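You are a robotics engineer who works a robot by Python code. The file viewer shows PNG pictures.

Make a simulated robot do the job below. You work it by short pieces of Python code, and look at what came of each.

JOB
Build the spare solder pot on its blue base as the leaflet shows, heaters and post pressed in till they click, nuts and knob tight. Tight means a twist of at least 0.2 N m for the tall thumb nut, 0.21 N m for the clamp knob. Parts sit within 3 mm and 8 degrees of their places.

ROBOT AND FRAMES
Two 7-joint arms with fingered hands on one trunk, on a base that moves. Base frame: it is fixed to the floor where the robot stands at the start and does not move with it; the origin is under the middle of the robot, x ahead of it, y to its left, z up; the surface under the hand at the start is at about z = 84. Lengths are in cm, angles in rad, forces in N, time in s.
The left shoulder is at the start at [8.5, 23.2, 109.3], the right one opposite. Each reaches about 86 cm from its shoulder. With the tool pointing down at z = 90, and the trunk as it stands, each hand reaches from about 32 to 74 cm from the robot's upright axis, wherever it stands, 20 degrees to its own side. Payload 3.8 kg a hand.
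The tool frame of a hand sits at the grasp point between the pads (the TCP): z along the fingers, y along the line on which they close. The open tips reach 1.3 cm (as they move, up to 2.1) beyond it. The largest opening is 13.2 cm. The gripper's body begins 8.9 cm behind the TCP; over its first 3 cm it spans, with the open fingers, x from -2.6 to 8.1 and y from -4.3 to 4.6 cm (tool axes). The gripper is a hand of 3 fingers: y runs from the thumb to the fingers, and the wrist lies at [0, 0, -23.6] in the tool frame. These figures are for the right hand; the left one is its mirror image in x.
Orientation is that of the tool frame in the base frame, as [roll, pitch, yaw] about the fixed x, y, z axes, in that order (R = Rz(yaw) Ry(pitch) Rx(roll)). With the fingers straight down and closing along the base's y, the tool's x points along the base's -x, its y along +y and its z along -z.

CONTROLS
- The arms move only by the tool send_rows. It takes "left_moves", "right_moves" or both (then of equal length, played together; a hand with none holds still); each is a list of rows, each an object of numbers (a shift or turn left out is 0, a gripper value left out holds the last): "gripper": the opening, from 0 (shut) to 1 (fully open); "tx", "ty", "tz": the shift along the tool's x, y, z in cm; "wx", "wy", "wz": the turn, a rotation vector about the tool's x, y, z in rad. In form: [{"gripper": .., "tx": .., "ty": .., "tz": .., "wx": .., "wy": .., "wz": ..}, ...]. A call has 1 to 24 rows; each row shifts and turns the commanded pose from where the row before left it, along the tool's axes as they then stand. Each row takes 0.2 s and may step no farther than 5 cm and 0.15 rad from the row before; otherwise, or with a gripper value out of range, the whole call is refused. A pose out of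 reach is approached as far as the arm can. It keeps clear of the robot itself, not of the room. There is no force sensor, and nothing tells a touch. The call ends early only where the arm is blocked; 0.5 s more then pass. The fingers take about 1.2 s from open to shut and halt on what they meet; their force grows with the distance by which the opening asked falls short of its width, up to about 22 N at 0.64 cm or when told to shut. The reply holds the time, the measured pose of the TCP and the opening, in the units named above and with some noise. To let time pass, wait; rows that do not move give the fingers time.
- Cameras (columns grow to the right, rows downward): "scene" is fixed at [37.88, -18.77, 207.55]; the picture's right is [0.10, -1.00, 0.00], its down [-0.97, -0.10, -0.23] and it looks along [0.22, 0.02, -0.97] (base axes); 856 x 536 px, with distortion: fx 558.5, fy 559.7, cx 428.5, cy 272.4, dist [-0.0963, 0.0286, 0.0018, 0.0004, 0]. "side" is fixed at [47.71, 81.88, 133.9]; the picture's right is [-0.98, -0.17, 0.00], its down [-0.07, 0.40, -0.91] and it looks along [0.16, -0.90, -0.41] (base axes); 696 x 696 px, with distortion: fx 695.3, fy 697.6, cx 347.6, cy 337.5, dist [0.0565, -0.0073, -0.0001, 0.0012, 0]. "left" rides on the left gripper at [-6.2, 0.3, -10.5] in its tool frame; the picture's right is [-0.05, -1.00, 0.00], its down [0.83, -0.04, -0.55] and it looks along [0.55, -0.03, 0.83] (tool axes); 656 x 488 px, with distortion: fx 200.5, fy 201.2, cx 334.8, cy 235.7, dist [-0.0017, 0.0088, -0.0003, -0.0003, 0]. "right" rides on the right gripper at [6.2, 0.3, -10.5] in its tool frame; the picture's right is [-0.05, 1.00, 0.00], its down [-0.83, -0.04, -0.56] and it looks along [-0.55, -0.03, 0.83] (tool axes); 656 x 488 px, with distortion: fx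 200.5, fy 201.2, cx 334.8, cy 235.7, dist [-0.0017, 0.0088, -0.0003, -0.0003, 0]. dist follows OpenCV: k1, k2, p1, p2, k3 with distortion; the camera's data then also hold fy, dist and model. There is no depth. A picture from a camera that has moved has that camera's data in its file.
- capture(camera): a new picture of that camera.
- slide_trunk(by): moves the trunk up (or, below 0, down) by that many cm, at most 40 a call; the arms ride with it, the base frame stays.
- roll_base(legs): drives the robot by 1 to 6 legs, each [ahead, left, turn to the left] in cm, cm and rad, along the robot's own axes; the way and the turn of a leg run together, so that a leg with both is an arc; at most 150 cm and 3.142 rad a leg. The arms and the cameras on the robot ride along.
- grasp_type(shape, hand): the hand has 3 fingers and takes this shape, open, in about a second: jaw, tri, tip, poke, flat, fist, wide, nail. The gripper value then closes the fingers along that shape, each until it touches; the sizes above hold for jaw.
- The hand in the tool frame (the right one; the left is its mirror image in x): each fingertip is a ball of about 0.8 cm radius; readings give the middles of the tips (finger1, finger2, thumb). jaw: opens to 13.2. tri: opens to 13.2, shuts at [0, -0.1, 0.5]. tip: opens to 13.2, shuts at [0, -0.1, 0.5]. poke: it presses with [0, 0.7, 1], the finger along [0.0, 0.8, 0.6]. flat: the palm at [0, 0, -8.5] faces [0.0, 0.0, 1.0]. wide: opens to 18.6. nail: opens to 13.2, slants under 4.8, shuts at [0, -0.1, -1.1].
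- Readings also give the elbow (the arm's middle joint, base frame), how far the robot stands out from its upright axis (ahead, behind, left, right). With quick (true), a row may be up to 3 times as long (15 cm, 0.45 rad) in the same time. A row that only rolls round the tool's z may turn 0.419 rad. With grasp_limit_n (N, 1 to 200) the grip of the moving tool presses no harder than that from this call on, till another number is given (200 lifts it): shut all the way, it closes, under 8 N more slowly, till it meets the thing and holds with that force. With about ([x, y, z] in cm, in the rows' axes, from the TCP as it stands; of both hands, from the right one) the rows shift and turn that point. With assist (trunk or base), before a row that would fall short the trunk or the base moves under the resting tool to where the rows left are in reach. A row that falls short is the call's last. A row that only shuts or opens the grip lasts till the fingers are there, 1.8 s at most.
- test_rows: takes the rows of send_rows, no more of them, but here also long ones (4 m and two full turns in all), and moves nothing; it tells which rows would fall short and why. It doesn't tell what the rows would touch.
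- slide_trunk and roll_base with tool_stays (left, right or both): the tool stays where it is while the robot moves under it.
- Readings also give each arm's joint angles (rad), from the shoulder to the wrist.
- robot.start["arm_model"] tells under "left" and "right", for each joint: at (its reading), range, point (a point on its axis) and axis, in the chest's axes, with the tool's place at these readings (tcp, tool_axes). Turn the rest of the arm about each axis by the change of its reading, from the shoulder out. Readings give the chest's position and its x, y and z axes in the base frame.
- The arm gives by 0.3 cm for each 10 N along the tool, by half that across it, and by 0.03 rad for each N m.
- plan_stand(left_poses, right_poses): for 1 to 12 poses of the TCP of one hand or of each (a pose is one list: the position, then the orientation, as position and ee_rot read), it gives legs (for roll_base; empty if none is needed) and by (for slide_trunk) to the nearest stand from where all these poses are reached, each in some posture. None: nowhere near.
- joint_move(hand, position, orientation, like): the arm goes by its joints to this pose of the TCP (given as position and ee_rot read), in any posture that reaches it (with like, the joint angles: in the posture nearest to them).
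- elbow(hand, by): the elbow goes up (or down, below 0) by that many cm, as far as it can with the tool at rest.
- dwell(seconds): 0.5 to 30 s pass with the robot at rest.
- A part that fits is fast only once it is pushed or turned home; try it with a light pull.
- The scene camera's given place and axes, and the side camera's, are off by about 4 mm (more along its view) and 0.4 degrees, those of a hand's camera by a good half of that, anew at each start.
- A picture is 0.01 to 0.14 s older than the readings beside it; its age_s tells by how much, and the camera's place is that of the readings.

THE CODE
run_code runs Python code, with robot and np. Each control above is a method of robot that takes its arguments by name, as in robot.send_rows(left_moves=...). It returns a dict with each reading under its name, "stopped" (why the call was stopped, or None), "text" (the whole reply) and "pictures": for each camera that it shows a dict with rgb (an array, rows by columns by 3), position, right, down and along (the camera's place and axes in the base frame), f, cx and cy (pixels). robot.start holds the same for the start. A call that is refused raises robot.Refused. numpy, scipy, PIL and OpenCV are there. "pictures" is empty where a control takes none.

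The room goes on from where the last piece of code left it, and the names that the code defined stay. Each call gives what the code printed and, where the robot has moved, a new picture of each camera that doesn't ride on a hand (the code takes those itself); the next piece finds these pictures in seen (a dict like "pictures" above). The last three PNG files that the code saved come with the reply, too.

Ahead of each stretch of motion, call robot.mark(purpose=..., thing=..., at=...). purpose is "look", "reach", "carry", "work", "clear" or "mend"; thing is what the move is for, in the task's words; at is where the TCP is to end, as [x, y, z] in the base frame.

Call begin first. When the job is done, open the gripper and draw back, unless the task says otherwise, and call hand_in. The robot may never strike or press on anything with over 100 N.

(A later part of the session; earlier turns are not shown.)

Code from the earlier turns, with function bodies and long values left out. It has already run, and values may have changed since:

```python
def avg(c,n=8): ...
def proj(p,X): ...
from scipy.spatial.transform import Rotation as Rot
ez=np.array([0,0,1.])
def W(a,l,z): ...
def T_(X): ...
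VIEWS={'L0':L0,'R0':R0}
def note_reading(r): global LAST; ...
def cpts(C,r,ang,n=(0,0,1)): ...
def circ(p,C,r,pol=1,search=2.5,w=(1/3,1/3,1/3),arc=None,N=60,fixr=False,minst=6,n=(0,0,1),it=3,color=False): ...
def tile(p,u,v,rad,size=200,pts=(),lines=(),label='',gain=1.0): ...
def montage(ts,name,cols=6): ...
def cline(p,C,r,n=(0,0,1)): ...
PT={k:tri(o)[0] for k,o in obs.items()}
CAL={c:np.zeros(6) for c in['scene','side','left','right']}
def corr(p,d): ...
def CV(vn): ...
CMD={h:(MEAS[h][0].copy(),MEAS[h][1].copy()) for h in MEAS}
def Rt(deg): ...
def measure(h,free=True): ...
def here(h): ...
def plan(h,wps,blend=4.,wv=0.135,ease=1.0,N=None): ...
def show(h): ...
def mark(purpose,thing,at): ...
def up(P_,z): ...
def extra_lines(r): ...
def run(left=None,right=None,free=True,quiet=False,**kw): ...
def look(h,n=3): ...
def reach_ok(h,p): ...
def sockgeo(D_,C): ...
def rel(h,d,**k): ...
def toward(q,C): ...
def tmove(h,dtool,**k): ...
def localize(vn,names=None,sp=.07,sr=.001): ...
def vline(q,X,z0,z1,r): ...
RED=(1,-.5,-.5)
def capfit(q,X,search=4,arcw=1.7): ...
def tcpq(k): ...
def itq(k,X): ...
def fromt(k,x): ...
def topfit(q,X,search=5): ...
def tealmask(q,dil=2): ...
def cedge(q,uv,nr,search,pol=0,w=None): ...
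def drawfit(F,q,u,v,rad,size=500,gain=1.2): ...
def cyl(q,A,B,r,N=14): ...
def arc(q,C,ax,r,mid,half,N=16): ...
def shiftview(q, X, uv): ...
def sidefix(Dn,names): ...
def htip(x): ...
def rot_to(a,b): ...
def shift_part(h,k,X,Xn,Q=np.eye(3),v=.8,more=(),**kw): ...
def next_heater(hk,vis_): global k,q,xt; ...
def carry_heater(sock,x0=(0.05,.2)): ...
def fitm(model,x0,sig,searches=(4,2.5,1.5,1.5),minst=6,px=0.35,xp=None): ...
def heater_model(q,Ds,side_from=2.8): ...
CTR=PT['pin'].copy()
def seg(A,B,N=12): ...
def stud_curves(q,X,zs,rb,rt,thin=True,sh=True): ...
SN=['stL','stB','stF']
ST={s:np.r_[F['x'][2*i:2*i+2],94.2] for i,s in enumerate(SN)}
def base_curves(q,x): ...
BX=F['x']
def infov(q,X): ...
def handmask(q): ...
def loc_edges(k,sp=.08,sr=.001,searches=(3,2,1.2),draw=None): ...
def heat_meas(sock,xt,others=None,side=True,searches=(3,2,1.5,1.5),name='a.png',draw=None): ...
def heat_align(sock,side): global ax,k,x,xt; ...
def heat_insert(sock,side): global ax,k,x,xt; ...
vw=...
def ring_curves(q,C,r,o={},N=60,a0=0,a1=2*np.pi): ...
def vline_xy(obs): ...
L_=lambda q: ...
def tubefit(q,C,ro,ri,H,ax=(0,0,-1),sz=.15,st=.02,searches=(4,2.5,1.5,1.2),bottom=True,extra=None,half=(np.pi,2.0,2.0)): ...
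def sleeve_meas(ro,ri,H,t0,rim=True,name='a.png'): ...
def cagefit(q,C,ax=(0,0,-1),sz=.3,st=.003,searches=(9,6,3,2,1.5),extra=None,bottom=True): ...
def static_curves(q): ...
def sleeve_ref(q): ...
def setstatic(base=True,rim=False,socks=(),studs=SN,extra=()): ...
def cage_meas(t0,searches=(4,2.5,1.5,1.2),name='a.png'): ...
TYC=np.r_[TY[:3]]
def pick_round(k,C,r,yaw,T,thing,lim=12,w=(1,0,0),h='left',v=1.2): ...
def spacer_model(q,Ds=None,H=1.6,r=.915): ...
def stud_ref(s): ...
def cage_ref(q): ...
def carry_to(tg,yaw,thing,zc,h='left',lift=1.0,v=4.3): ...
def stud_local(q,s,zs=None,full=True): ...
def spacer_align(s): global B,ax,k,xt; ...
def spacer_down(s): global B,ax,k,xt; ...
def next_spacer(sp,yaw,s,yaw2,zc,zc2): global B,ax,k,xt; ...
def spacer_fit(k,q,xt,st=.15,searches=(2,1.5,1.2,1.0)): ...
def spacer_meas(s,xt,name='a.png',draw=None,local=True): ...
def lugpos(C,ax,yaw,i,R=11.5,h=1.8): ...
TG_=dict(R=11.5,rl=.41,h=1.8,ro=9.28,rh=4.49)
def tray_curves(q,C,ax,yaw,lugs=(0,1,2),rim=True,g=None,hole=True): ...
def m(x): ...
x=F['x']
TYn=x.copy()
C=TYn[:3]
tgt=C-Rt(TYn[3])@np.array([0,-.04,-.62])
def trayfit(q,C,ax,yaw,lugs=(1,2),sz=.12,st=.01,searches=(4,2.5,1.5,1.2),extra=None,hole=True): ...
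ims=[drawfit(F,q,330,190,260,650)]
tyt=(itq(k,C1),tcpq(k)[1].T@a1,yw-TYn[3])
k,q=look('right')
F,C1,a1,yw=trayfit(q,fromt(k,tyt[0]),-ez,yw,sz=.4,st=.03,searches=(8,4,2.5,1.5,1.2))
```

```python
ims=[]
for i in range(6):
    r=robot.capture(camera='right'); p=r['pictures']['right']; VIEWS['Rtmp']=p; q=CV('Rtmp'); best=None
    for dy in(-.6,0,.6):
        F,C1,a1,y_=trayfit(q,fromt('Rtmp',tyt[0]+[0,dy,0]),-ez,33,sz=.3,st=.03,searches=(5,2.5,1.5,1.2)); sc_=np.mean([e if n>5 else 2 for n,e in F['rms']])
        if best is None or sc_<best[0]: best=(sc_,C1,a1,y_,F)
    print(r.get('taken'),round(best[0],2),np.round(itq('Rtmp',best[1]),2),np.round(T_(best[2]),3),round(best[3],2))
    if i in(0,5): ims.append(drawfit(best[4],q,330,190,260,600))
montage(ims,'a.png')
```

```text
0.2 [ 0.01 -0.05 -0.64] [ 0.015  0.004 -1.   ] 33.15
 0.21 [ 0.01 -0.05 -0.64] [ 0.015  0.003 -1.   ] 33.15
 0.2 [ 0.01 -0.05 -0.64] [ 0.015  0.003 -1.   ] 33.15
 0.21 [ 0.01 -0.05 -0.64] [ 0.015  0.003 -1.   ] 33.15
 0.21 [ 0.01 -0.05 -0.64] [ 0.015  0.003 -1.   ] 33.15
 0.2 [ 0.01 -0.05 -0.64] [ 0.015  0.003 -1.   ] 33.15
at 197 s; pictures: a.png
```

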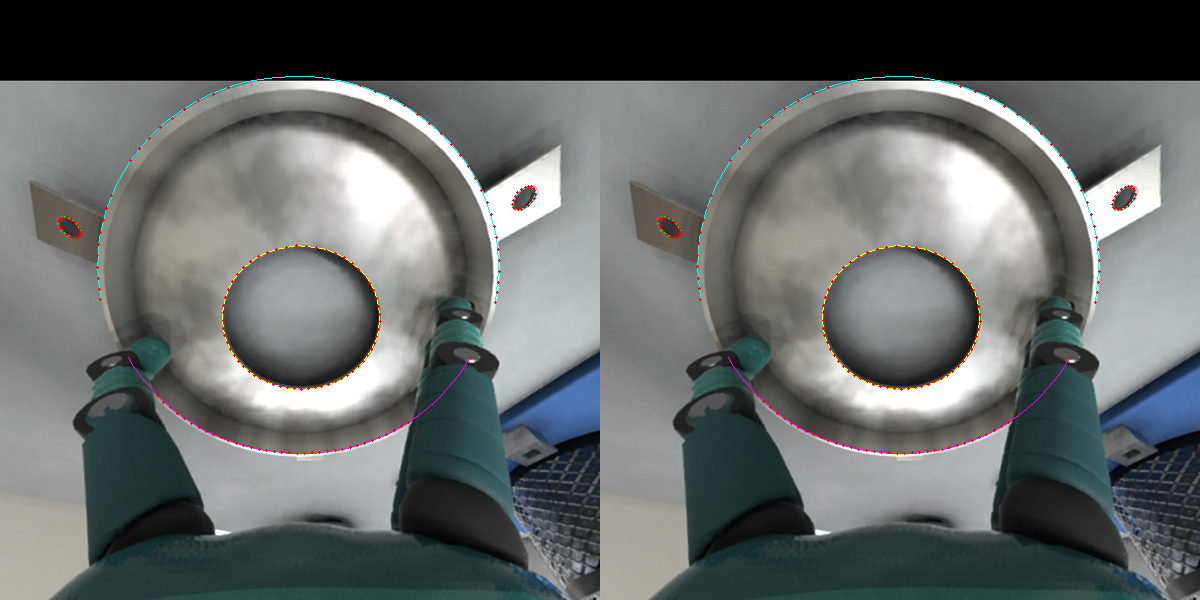

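```python
r=note_reading(robot.dwell(seconds=0.6)); print(r['time'],r['right_fingertips'],r['right_finger_gap'])
ims=[]
for i in range(3):
    r=robot.capture(camera='right'); p=r['pictures']['right']; VIEWS['Rtmp']=p; q=CV('Rtmp'); best=None
    for dy in(-.6,0,.6):
        F,C1,a1,y_=trayfit(q,fromt('Rtmp',[0,dy,-.65]),-ez,33,sz=.3,st=.03,searches=(5,2.5,1.5,1.2)); sc_=np.mean([e if n>5 else 2 for n,e in F['rms']])
        if best is None or sc_<best[0]: best=(sc_,C1,a1,y_,F)
    print(r['text'],round(best[0],2),np.round(itq('Rtmp',best[1]),2),np.round(T_(best[2]),3),round(best[3],2))
    if i in(0,2): ims.append(drawfit(best[4],q,330,190,260,600))
montage(ims,'a.png')
```

```text
197.8 [[1.17, 7.72, 0.49], [-1.2, 7.8, 0.48], [-0.03, -8.26, -0.36]] 15.19
taken 0.55 [-0.05 -0.21 -0.6 ] [ 0.01  -0.021 -1.   ] 33.3
taken 0.8 [-0.02 -0.23 -0.73] [ 0.009 -0.042 -0.999] 33.04
taken 0.23 [-0.02 -0.23 -0.48] [ 0.014  0.012 -1.   ] 33.37
at 203 s; pictures: scene, side, a.png
```

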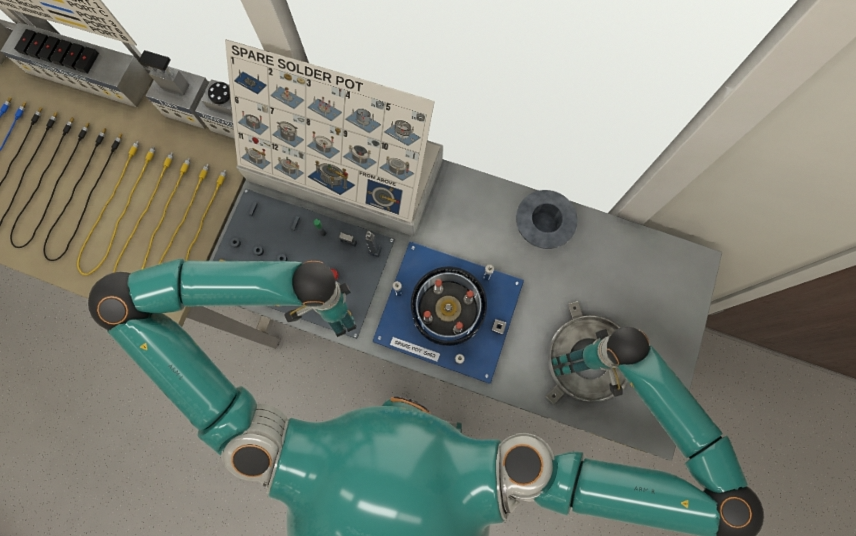

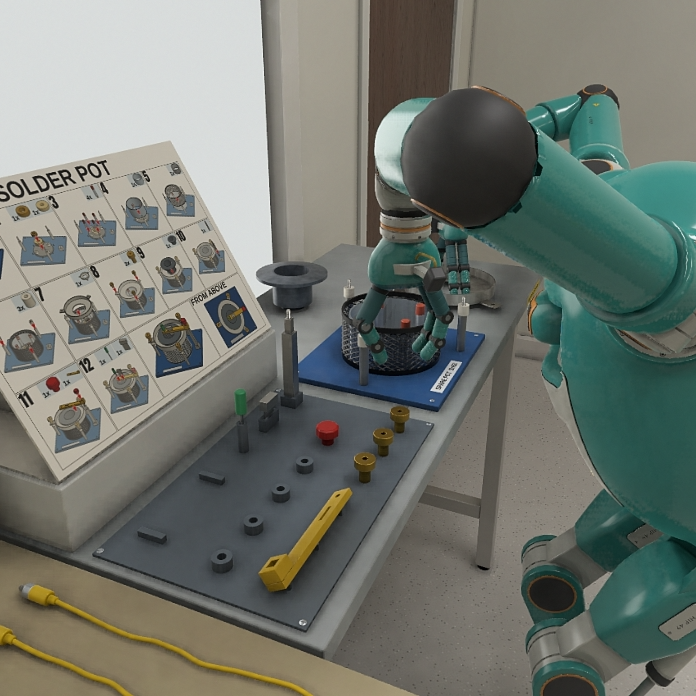

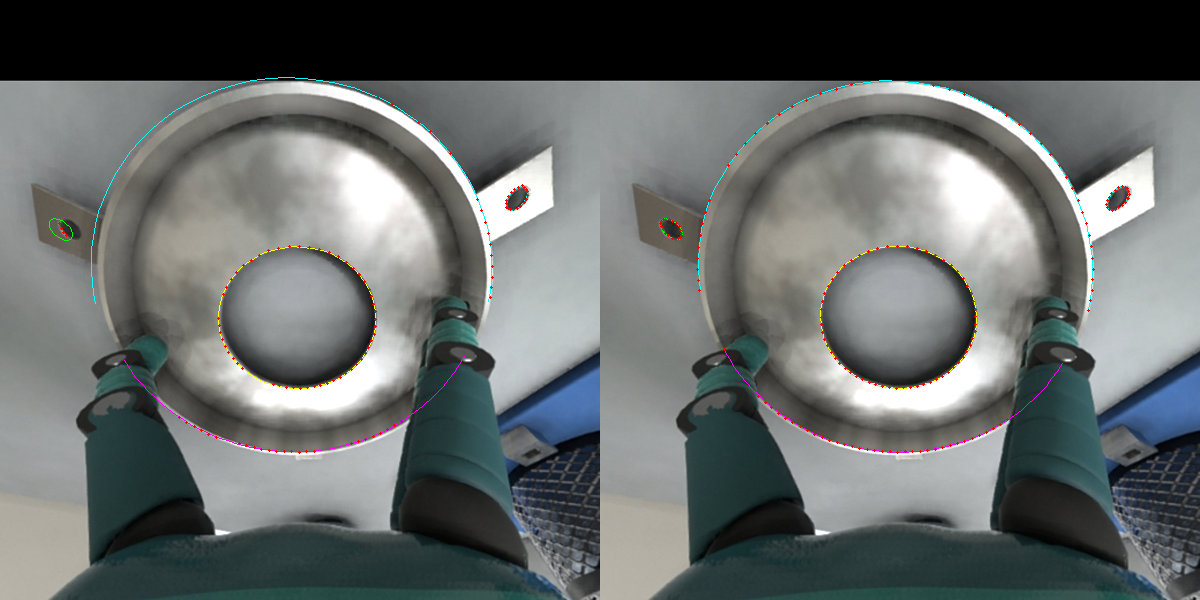

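```python
def tray_quick(t0,a0,yaw):
    p=robot.capture(camera='right')['pictures']['right']; VIEWS['Rtmp']=p; q=CV('Rtmp')
    F,C1,a1,y_=trayfit(q,fromt('Rtmp',t0),a0,yaw,sz=.3,st=.03,searches=(6,4,2.5,1.5,1.2))
    print(np.round(itq('Rtmp',C1),3),np.round(tcpq('Rtmp')[1].T@a1,4),round(y_,2),[e for n,e in F['rms']]); return itq('Rtmp',C1),a1,y_,F,q
t0,a0,y0=np.array([-.02,-.23,-.48]),np.array([.016,.008,-1]),33.37
t0,a0,y0,F,q=tray_quick(t0,a0,y0)
r=note_reading(robot.dwell(seconds=4)); print(r['time'],r['right_fingertips'],r['right_finger_gap'])
t0,a0,y0,F,q=tray_quick(t0,a0,y0)
drawfit(F,q,330,190,260,700).save('a.png')
```

```text
[-0.019 -0.223 -0.482] [-0.0163 -0.0039  0.9999] 33.37 [0.32, 0.11, 0.17, 0.47, 0.11]
210.0 [[1.17, 7.72, 0.49], [-1.2, 7.8, 0.48], [-0.04, -8.18, -0.19]] 14.86
[-0.019 -0.223 -0.484] [-0.0162 -0.0043  0.9999] 33.37 [0.32, 0.14, 0.16, 0.31, 0.13]
at 211 s; pictures: scene, side, a.png
```

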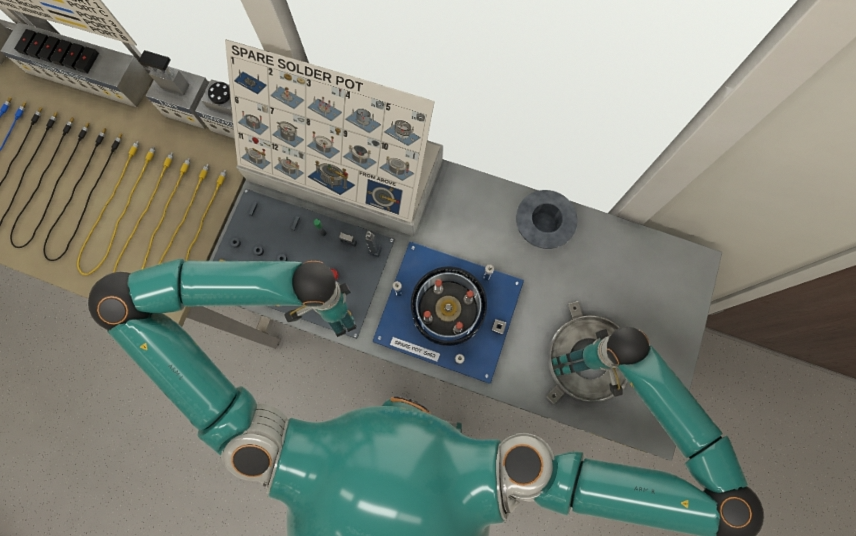

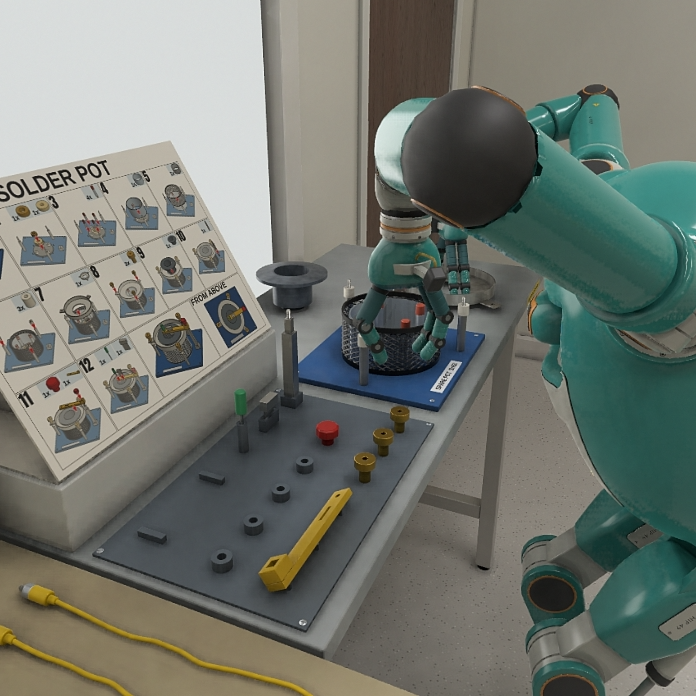

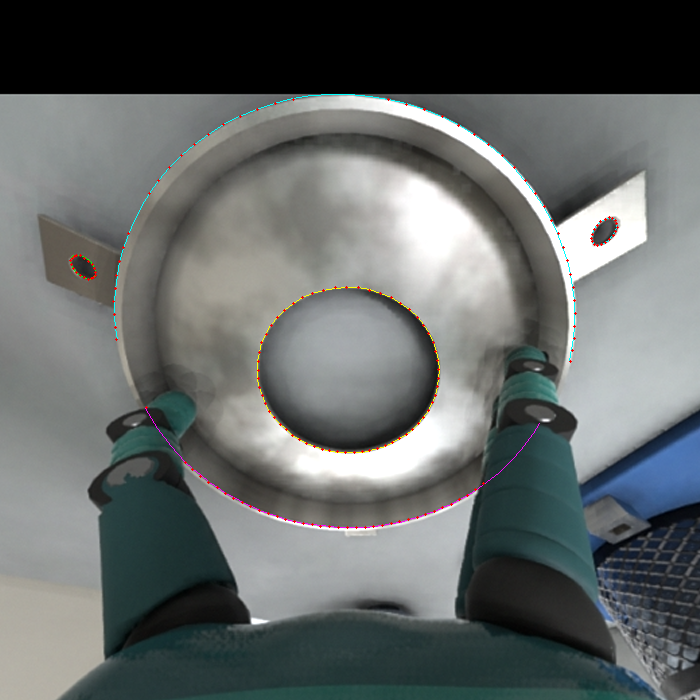

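```python
tyt=(t0,tcpq('Rtmp')[1].T@a0); dyaw=y0-33.0
Rg=rot_to(Rt(90-dyaw)@tyt[1],-ez)@Rt(90-dyaw); P_=here('right')[0]
STC=np.mean([ST[s] for s in SN],0)+W(-.045,0,0); print(T_(STC))
tg=up(STC,97.0)-Rg@tyt[0]*[1,1,0]
pr=plan('right',[dict(p=up(P_,97.4),v=1.8,b=2),dict(p=up(tg,97.4),R=Rg,v=2.4,b=.3),dict(p=tg,v=1)],ease=2)
if reach_ok('right',pr):
    mark('carry','drip tray onto the three studs',tg)
    run(right=pr); print(len(pr),LAST['right_fingertips'])
    k,q=look('right',4); kl,ql=look('left',4)
    F,C1,a1,yw=trayfit(q,fromt(k,tyt[0]),tcpq(k)[1]@tyt[1],90,hole=True); print(k,T_(C1),itq(k,C1),T_(a1),yw,F['rms'])
    montage([drawfit(F,q,330,190,260,700),tile(ql,335,290,110,700)],'a.png')
```

```text
[61.65655742 -5.13830567 94.2       ]
right T [61.39 -5.36 97.03] yaw 89.6 lean [-0.0101 -0.0146] meas-cmd [-0.02 -0.01  0.06] gap 14.85 q [2.18, 1.03, -1.21, 2.1, -1.21, 1.65, 1.84]
22 [[1.17, 7.72, 0.49], [-1.2, 7.8, 0.48], [0.06, -8.33, -0.23]]
R100 [61.59661545 -5.31741988 97.48823153] [-0.0322845  -0.19842214 -0.46312586] [-0.0124175   0.00261436 -0.99991948] 90.02165602903841 [(40, 0.25), (26, 0.13), (60, 0.11), (20, 0.24), (20, 0.25)]
at 223 s; pictures: scene, side, a.png
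```

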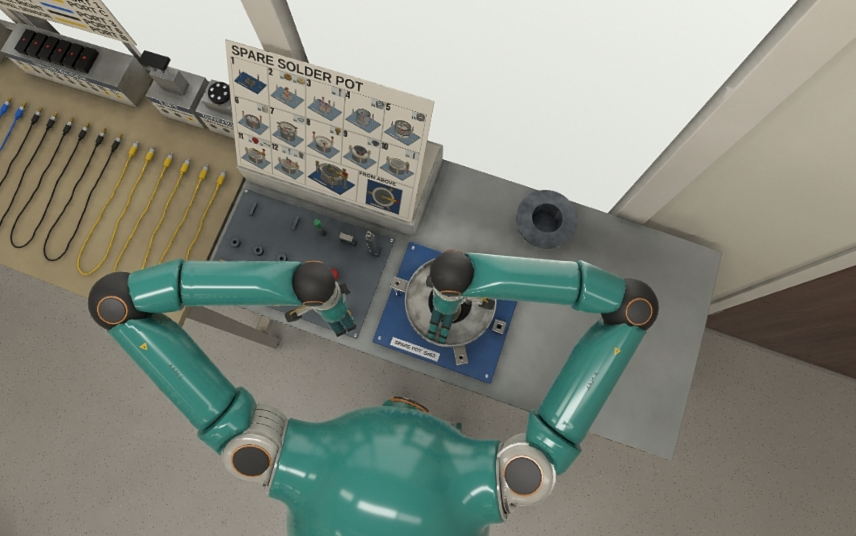

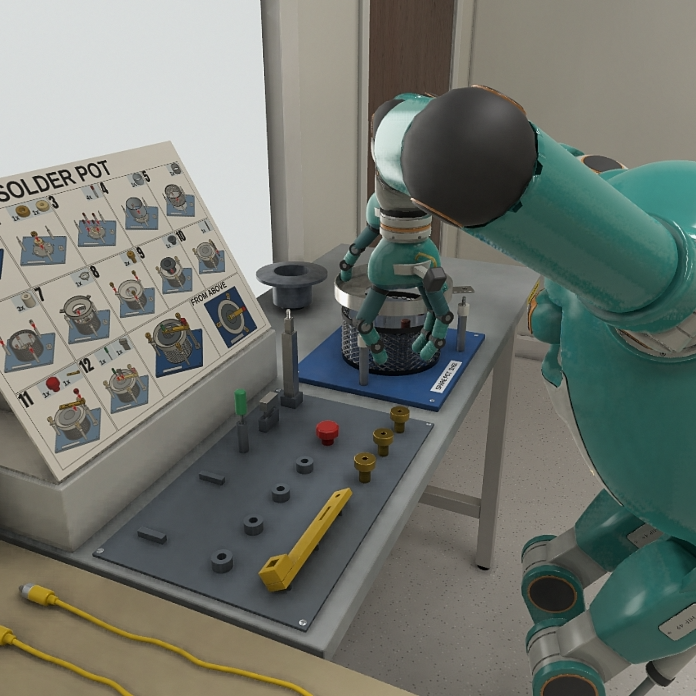

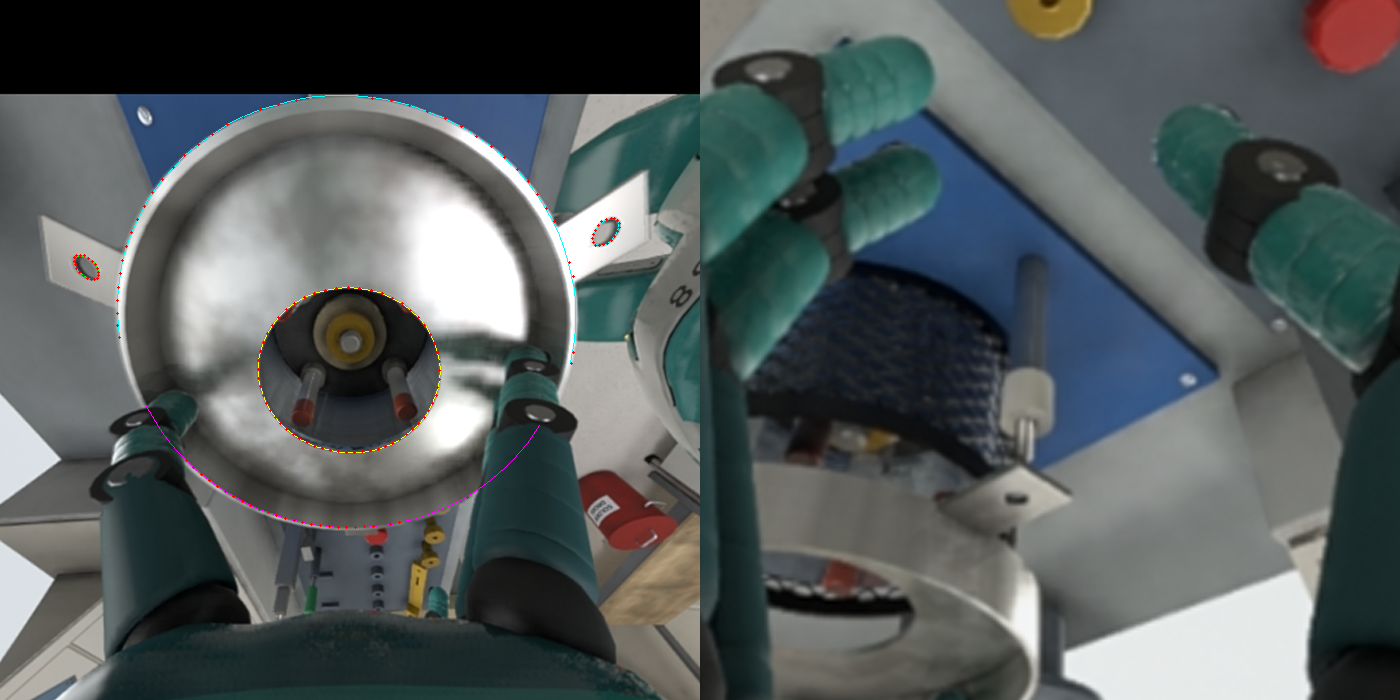

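```python
q71=CV('R71'); q60=CV('R62')
def m(x): return [c for qq in(q71,q60,CV('L25'),CV('L33')) for c in [(qq,arc(qq,np.r_[x[:3]],ez,x[3],np.pi,2.2,40),dict(search=2,w=(0,0,1),minst=8))]]
Fr=fitm(m,np.r_[CTR[:2],88.05,1.82],[.15,.15,.1,.03],searches=(2,1.5)); RNG=Fr['x']; print('ring',np.round(T_(RNG[:3]),2),RNG[3],Fr['rms'])
def m(x): return [c for qq in(q71,q60,CV('L25'),CV('L33')) for c in [(qq,arc(qq,np.r_[x[:3]],ez,x[3],np.pi,2.2,40),dict(search=2,w=(1,0,0),minst=8))]]
Fr=fitm(m,np.r_[CTR[:2],87,2.8],[.15,.15,.1,.03],searches=(2,1.5)); DSC=Fr['x']; print('disc',np.round(T_(DSC[:3]),2),DSC[3],Fr['rms'])
ST['stB']=ST['stB']+W(-.1,.01,0); ST['stF']=ST['stF']+W(-.025,0,0)
def inner_ref(q):
    c=[(q,arc(q,RNG[:3],ez,RNG[3],np.pi,2.2,40),dict(search=2,w=(0,0,1),minst=5)),(q,arc(q,DSC[:3],ez,DSC[3],np.pi,2.0,40),dict(search=2,w=(1,0,0),minst=5))]
    for s in('s_fl','s_bl'):
        c+=[(q,arc(q,up(PT[s],92.57),ez,.72,np.pi,1.7,16),dict(w=RED,search=2.5,minst=4))]+[(q,l,dict(w=RED,search=2,minst=4)) for l in cyl(q,up(PT[s],91.3),up(PT[s],92.5),.72,5)]
    c+=[(q,seg(W(BX[0],-18.5,BX[4]),W(BX[0],-13,BX[4]),12),dict(w=(.5,0,-.5),minst=8)),(q,seg(W(BX[1],-18.5,BX[4]),W(BX[1],-14.5,BX[4]),12),dict(w=(.5,0,-.5),minst=8))]
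    return c
def spacer_ref(s): return lambda q:[(q,l,dict(search=2,wt=2)) for l in cyl(q,up(ST[s],91.4),up(ST[s],92.8),.915,6)+cyl(q,up(ST[s],93.4),up(ST[s],94.1),.29,4)]
def tray_meas(t0,a0,yaw,name='a.png'):
    k,q=look('right',4); setstatic(False,False,[],[],[inner_ref]); q=loc_edges(k,searches=(2.5,1.5,1.2))
    kl,ql=look('left',4); setstatic(True,False,[],['stL'],[spacer_ref('stL')]); ql=loc_edges(kl,sp=.05)
    Dn=corr(avg('side',5),CAL['side'])
    F,C1,a1,yw=trayfit(q,fromt(k,t0),tcpq(k)[1]@a0,yaw,st=.006,searches=(2.5,1.5,1.2))
    print(k,np.round(T_(C1),2),np.round(itq(k,C1),2),np.round(T_(a1),4),round(yw,2),'tcp-cmd',np.round(T_(tcpq(k)[0]-CMD['right'][0]),2),[e for n,e in F['rms']])
    LP=[lugpos(C1,a1,yw,i,11.5,TG_['h']) for i in range(3)]
    for L,s in zip(LP,SN): print('  ',s,np.round(T_(L-ST[s]),2))
    f=circ(ql,LP[0],.41,pol=-1,search=2,fixr=True,minst=4)
    if f: print('   left cam lug',np.round(T_(f['C']-ST['stL']),2),round(f['rms'],2))
    ln=lambda qq,i:[cline(qq,LP[i],.41)]+[proj(qq,l) for l in cyl(qq,up(ST[SN[i]],93),up(ST[SN[i]],94.3),.29)]+[cline(qq,up(ST[SN[i]],92.9),.915)]
    F['cur']+=inner_ref(q); F['dat']+=[(np.zeros((0,2)),0,np.zeros(0,bool))]*len(inner_ref(q))
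    montage([drawfit(F,q,330,190,230,450),tile(ql,*proj(ql,ST['stL']),24,450,lines=ln(ql,0),gain=1.2),tile(Dn,*proj(Dn,ST['stF']),16,450,lines=ln(Dn,2),gain=1.3)],name)
    return k,C1,a1,yw
k,C1,a1,yw=tray_meas(itq(k,C1),tcpq(k)[1].T@a1,yw)
```

```text
ring [61.74 -5.2  87.91] 1.7925827650109134 [(33, 0.18), (34, 0.15), (40, 0.14), (26, 0.19)]
disc [61.76 -5.15 86.9 ] 2.8166802435463607 [(40, 0.08), (40, 0.06), (40, 0.06), (20, 0.07)]
loc R102 [-0.08 -0.1   0.03] [-0.0001 -0.0003 -0.0006] sd [0.02  0.019 0.023] n 120 med 0.22
loc L103 [-0.09  0.1  -0.07] [-0.0019  0.0001  0.0005] sd [0.021 0.033 0.044] n 49 med 0.41
R102 [61.75 -5.39 97.39] [-0.03 -0.27 -0.45] [-0.0064  0.0032 -1.    ] 90.04 tcp-cmd [ 0.06 -0.08 -0.02] [0.32, 0.08, 0.1, 0.24, 0.23]
   stL [ 0.03 -0.25  1.38]
   stB [ 0.1  -0.26  1.26]
   stF [ 0.1  -0.22  1.38]
   left cam lug [-0.12 -0.14  1.38] 0.41
at 232 s; pictures: a.png
```

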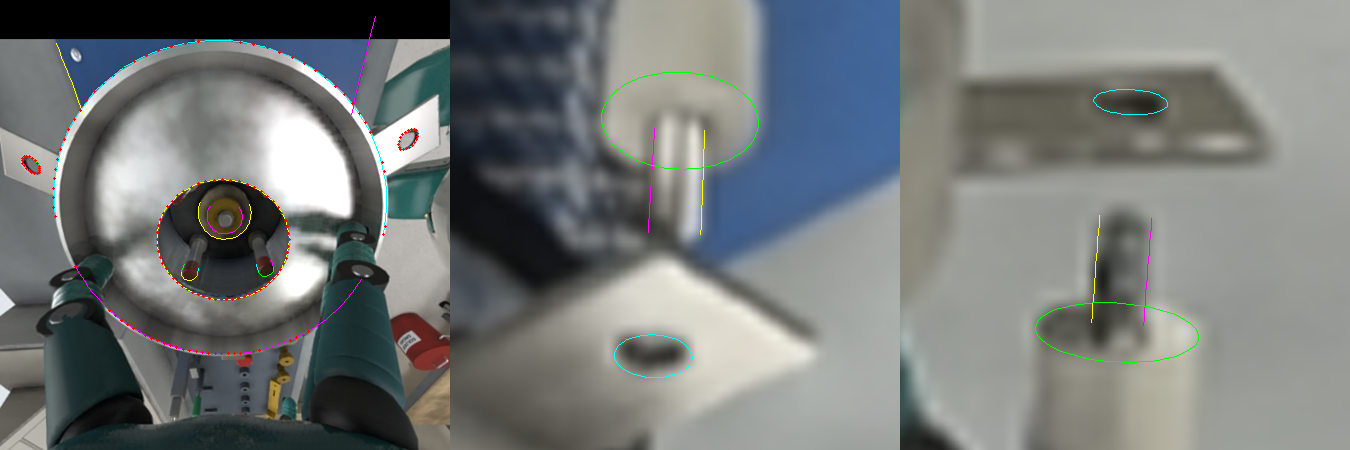

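```python
STC=np.mean([ST[s] for s in SN],0)
def tray_move(zrim,v=.4,more=()):
    Q=Rot.from_euler('z',np.radians(90-yw)).as_matrix()@rot_to(a1,-ez)
    run(right=shift_part('right',k,C1,up(STC,zrim),Q,v=v,more=more),free=False,quiet=True)
t0,a0=itq(k,C1),tcpq(k)[1].T@a1
tray_move(94.38+.22+TG_['h']+.2)
k,C1,a1,yw=tray_meas(t0,a0,90)
```

```text
loc R104 [ 0.03 -0.14  0.03] [-0.0001  0.0001  0.0002] sd [0.019 0.018 0.02 ] n 128 med 0.17
loc L105 [-0.09  0.1  -0.06] [-0.0019  0.      0.0005] sd [0.022 0.034 0.045] n 38 med 0.45
R104 [61.57 -5.1  96.57] [-0.03 -0.2  -0.43] [-0.0044  0.0062 -1.    ] 90.04 tcp-cmd [ 0.04 -0.04 -0.09] [0.26, 0.08, 0.11, 0.08, 0.56]
   stL [-0.14  0.04  0.58]
   stB [-0.07  0.04  0.43]
   stF [-0.08  0.07  0.52]
   left cam lug [-0.22  0.05  0.58] 0.55
at 243 s; pictures: scene, side, a.png
```

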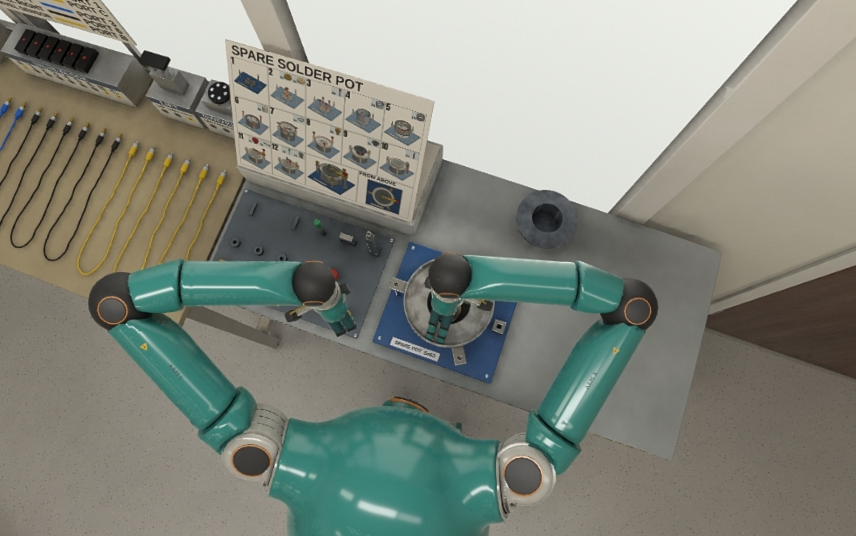

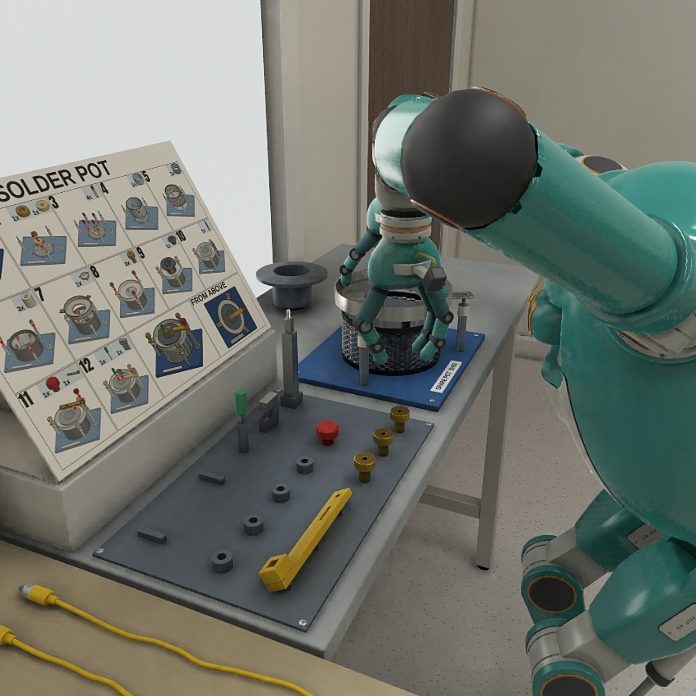

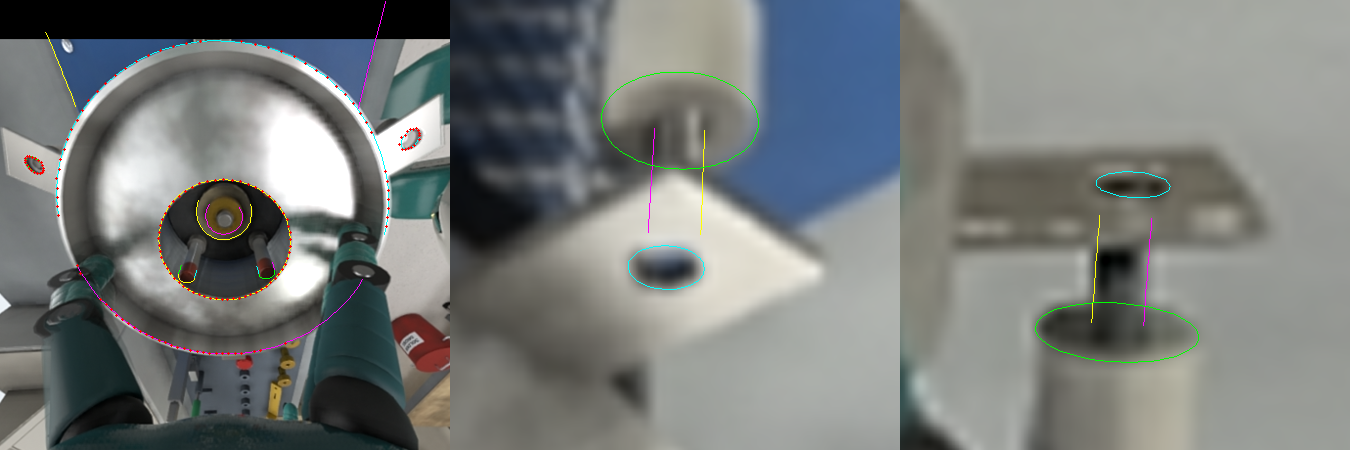

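```python
t0,a0=itq(k,C1),tcpq(k)[1].T@a1
tray_move(96.52,v=.15,more=[dict(d=(0,0,-.7),v=.22)])
k,C1,a1,yw=tray_meas(t0,a0,90); print(LAST['right_fingertips'])
```

```text
loc R106 [-0.02 -0.06 -0.03] [0.0003 0.     0.0009] sd [0.019 0.018 0.021] n 105 med 0.14
loc L107 [-0.1   0.1  -0.06] [-0.0018  0.0002  0.0008] sd [0.022 0.033 0.045] n 41 med 0.43
R106 [61.7  -5.13 95.83] [-0.03 -0.23 -0.44] [ 0.0018 -0.0055 -1.    ] 90.08 tcp-cmd [ 0.05 -0.03 -0.08] [0.27, 0.05, 0.11, 0.15, 0.17]
   stL [-0.01 -0.01 -0.29]
   stB [ 0.07 -0.01 -0.17]
   stF [ 0.06  0.01 -0.21]
   left cam lug [-0.04 -0.02 -0.29] 0.18
[[1.17, 7.72, 0.49], [-1.2, 7.8, 0.48], [0.06, -8.33, -0.23]]
at 255 s; pictures: scene, side, a.png
```

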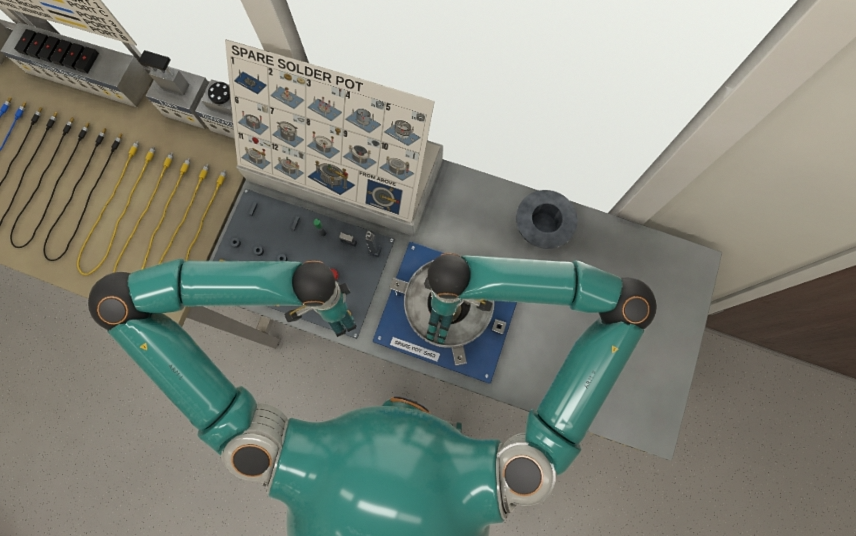

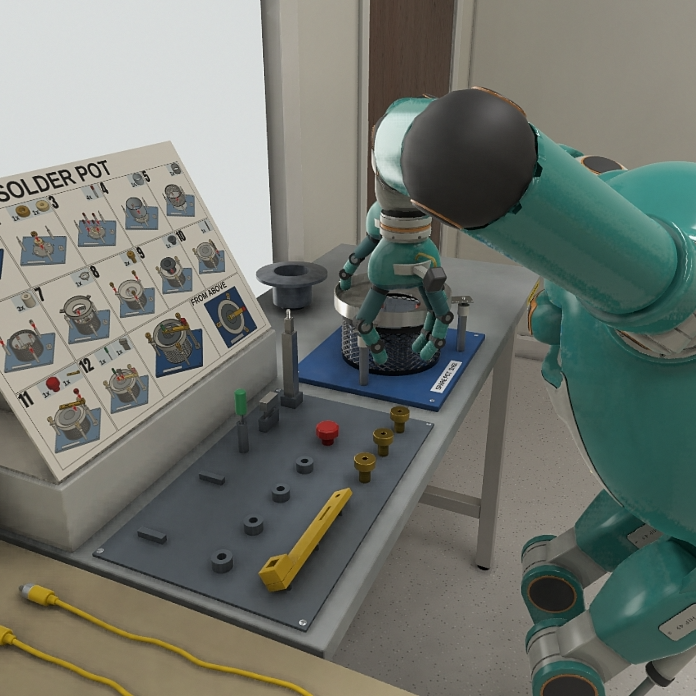

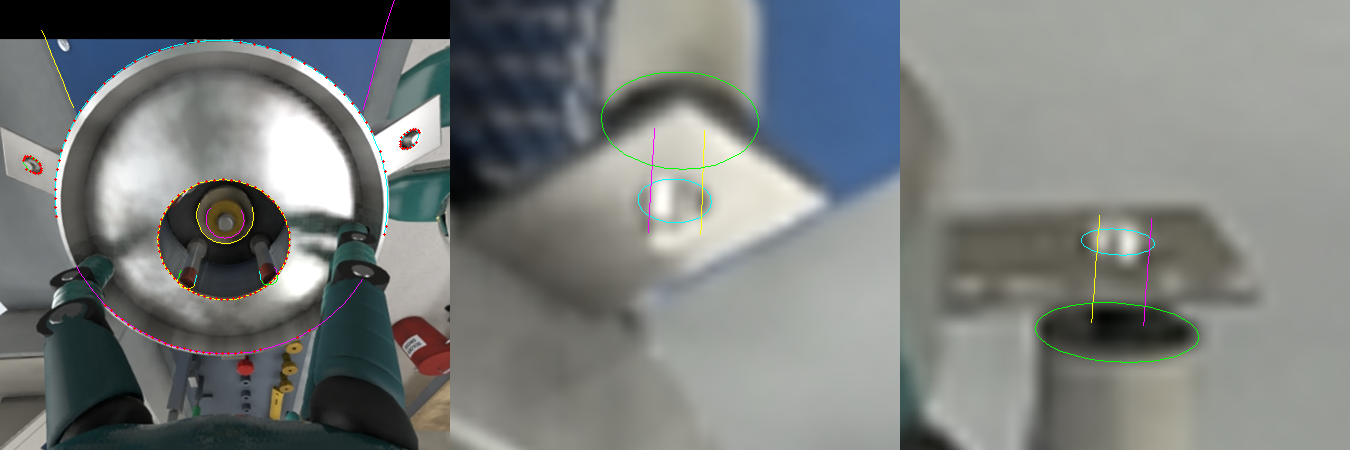

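```python
t0,a0=itq(k,C1),tcpq(k)[1].T@a1
tray_move(94.9,v=.3)
k,C1,a1,yw=tray_meas(t0,a0,90,name='b.png')
if C1[2]<95.15 and np.linalg.norm(a1[:2])<.015:
    mark('clear','drip tray',here('right')[0]+[0,0,5])
    run(right=plan('right',[dict(d=(0,0,.15),v=.1,g=13.2/18.6)],ease=.5),free=False); print(LAST['right_fingertips'])
    if max(abs(t[1]) for t in LAST['right_fingertips'])<7.75:
        tg=up(PT['cruc'],97.5); P_=here('right')[0]; mark('reach','crucible, step 9',tg)
        run(right=plan('right',[dict(p=up(P_,100),v=2,b=2),dict(p=W(78,-27,100),R=Rt(90),v=4.3,g=15.6/18.6)]))
```

```text
loc R108 [-0.02 -0.09  0.05] [ 0.0002 -0.0002 -0.001 ] sd [0.018 0.018 0.021] n 96 med 0.12
loc L109 [-0.09  0.1  -0.07] [-0.002  -0.0001  0.0004] sd [0.022 0.033 0.045] n 42 med 0.4
R108 [61.72 -5.13 95.08] [-0.03 -0.24 -0.43] [ 1.0e-04  1.8e-03 -1.0e+00] 90.07 tcp-cmd [ 0.11 -0.03  0.11] [0.31, 0.06, 0.09, 0.16, 0.17]
   stL [ 0.01 -0.   -0.95]
   stB [ 0.09 -0.   -0.98]
   stF [ 0.08  0.02 -0.98]
   left cam lug [-0.06  0.01 -0.95] 0.17
right T [61.27 -5.13 94.81] yaw 89.7 lean [ 0.0022 -0.021 ] meas-cmd [-0.11  0.01  0.12] gap 13.33 q [2.17, 1.02, -1.25, 2.13, -1.25, 1.61, 1.86]
[[1.17, 7.27, 0.55], [-1.15, 7.3, 0.61], [-0.07, -7.49, 0.4]]
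right T [ 78.12 -27.02 100.14] yaw 89.8 lean [ 0.0044 -0.0048] meas-cmd [ 0.1  -0.03  0.2 ] gap 15.63 q [2.0, 1.54, -1.15, 1.75, -1.3, 1.79, 0.97]
at 270 s; pictures: scene, side, b.png
```

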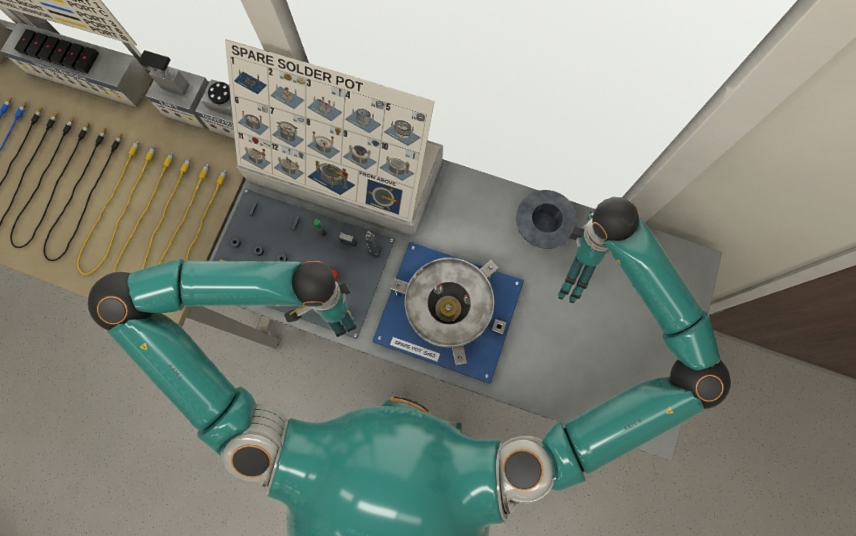

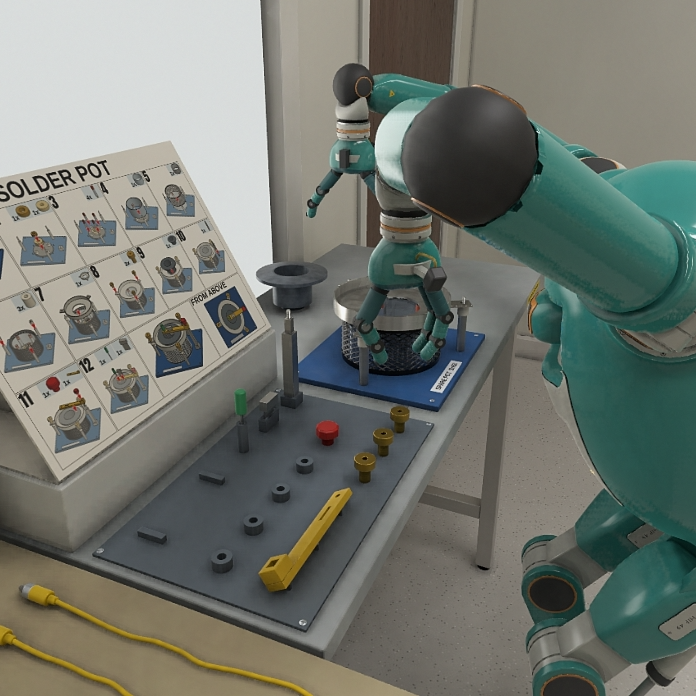

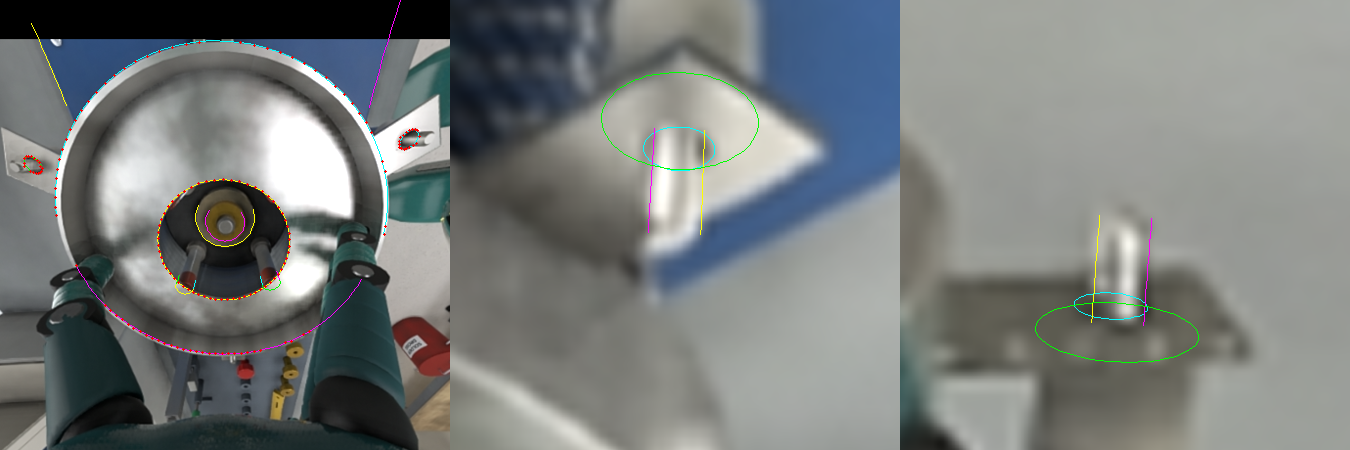

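```python
Dq=CV('D')
def m(x):
    c=[]
    for n_ in('n1','n2'):
        X=PT[n_]; zt,zh,rh,rs=x
        c+=[(Dq,l,dict(search=2)) for l in cyl(Dq,up(X,zt-.2),up(X,zh+.15),rh,5)+cyl(Dq,up(X,85.3),up(X,84.45),rs,5)]+[(Dq,arc(Dq,up(X,zh),ez,rh,s*.85,.3,6),dict(search=2.5)) for s in(1,-1)]+[(Dq,arc(Dq,up(X,zt),ez,rh-.05,np.pi,1.2,14),dict(search=2)),(Dq,arc(Dq,up(X,84.3),ez,rs,0,.8,8),dict(search=2))]
    return c
F=fitm(m,[87.28,86.1,1.3,.68],[.1,.3,.1,.1],searches=(2.5,1.5,1.2)); print(F['x'],F['rms'])
X=PT['knob']; ts=[drawfit(F,Dq,*proj(Dq,up(PT['n1'],85.8)),22,450),tile(Dq,*proj(Dq,up(X,85.5)),22,450,lines=[cline(Dq,up(X,z),r_) for z,r_ in((86.75,1.35),(85.5,1.5),(84.3,.8))],gain=1.3)]
NT=np.array([.06,.1,0.0]); tg=up(PT['n3'],89.8)-Rt(135)@np.r_[NT[:2],0]
mark('reach','thumb nut 1, step 8',tg)
run(plan('left',[dict(p=tg,R=Rt(135),v=2)]))
k,q=look('left'); fn=circ(q,PT['n3'],1.28,w=(1,0,-1),search=5); print(k,T_(fn['C']),fn['r'],fn['rms'],'hole',circ(q,fn['C'],.3,pol=-1,w=(1,0,0))['r'])
ts.append(tile(q,*fn['uv'],40,450,pts=list(fn['E']))); montage(ts,'a.png')
```

```text
[87.28345253 86.3026483   1.23821926  0.68784227] [(5, 0.2), (4, 0.36), (5, 0.14), (5, 0.23), (6, 0.12), (6, 0.08), (14, 0.42), (8, 0.07), (5, 0.26), (5, 0.18), (5, 0.37), (5, 0.14), (6, 0.06), (6, 0.12), (14, 0.2), (8, 0.12)]
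left T [52.82 15.7  89.78] yaw 134.9 lean [0.0028 0.0072] meas-cmd [ 0.3  -0.01 -0.  ] gap 4.2 q [2.48, 1.26, -1.82, 2.4, -1.28, 1.21, 2.05]
L110 [52.7298067  15.66676901 87.26154471] 1.2887585257416065 0.08106997903765165 hole 0.3075498540872188
at 272 s; pictures: scene, side, a.png
```

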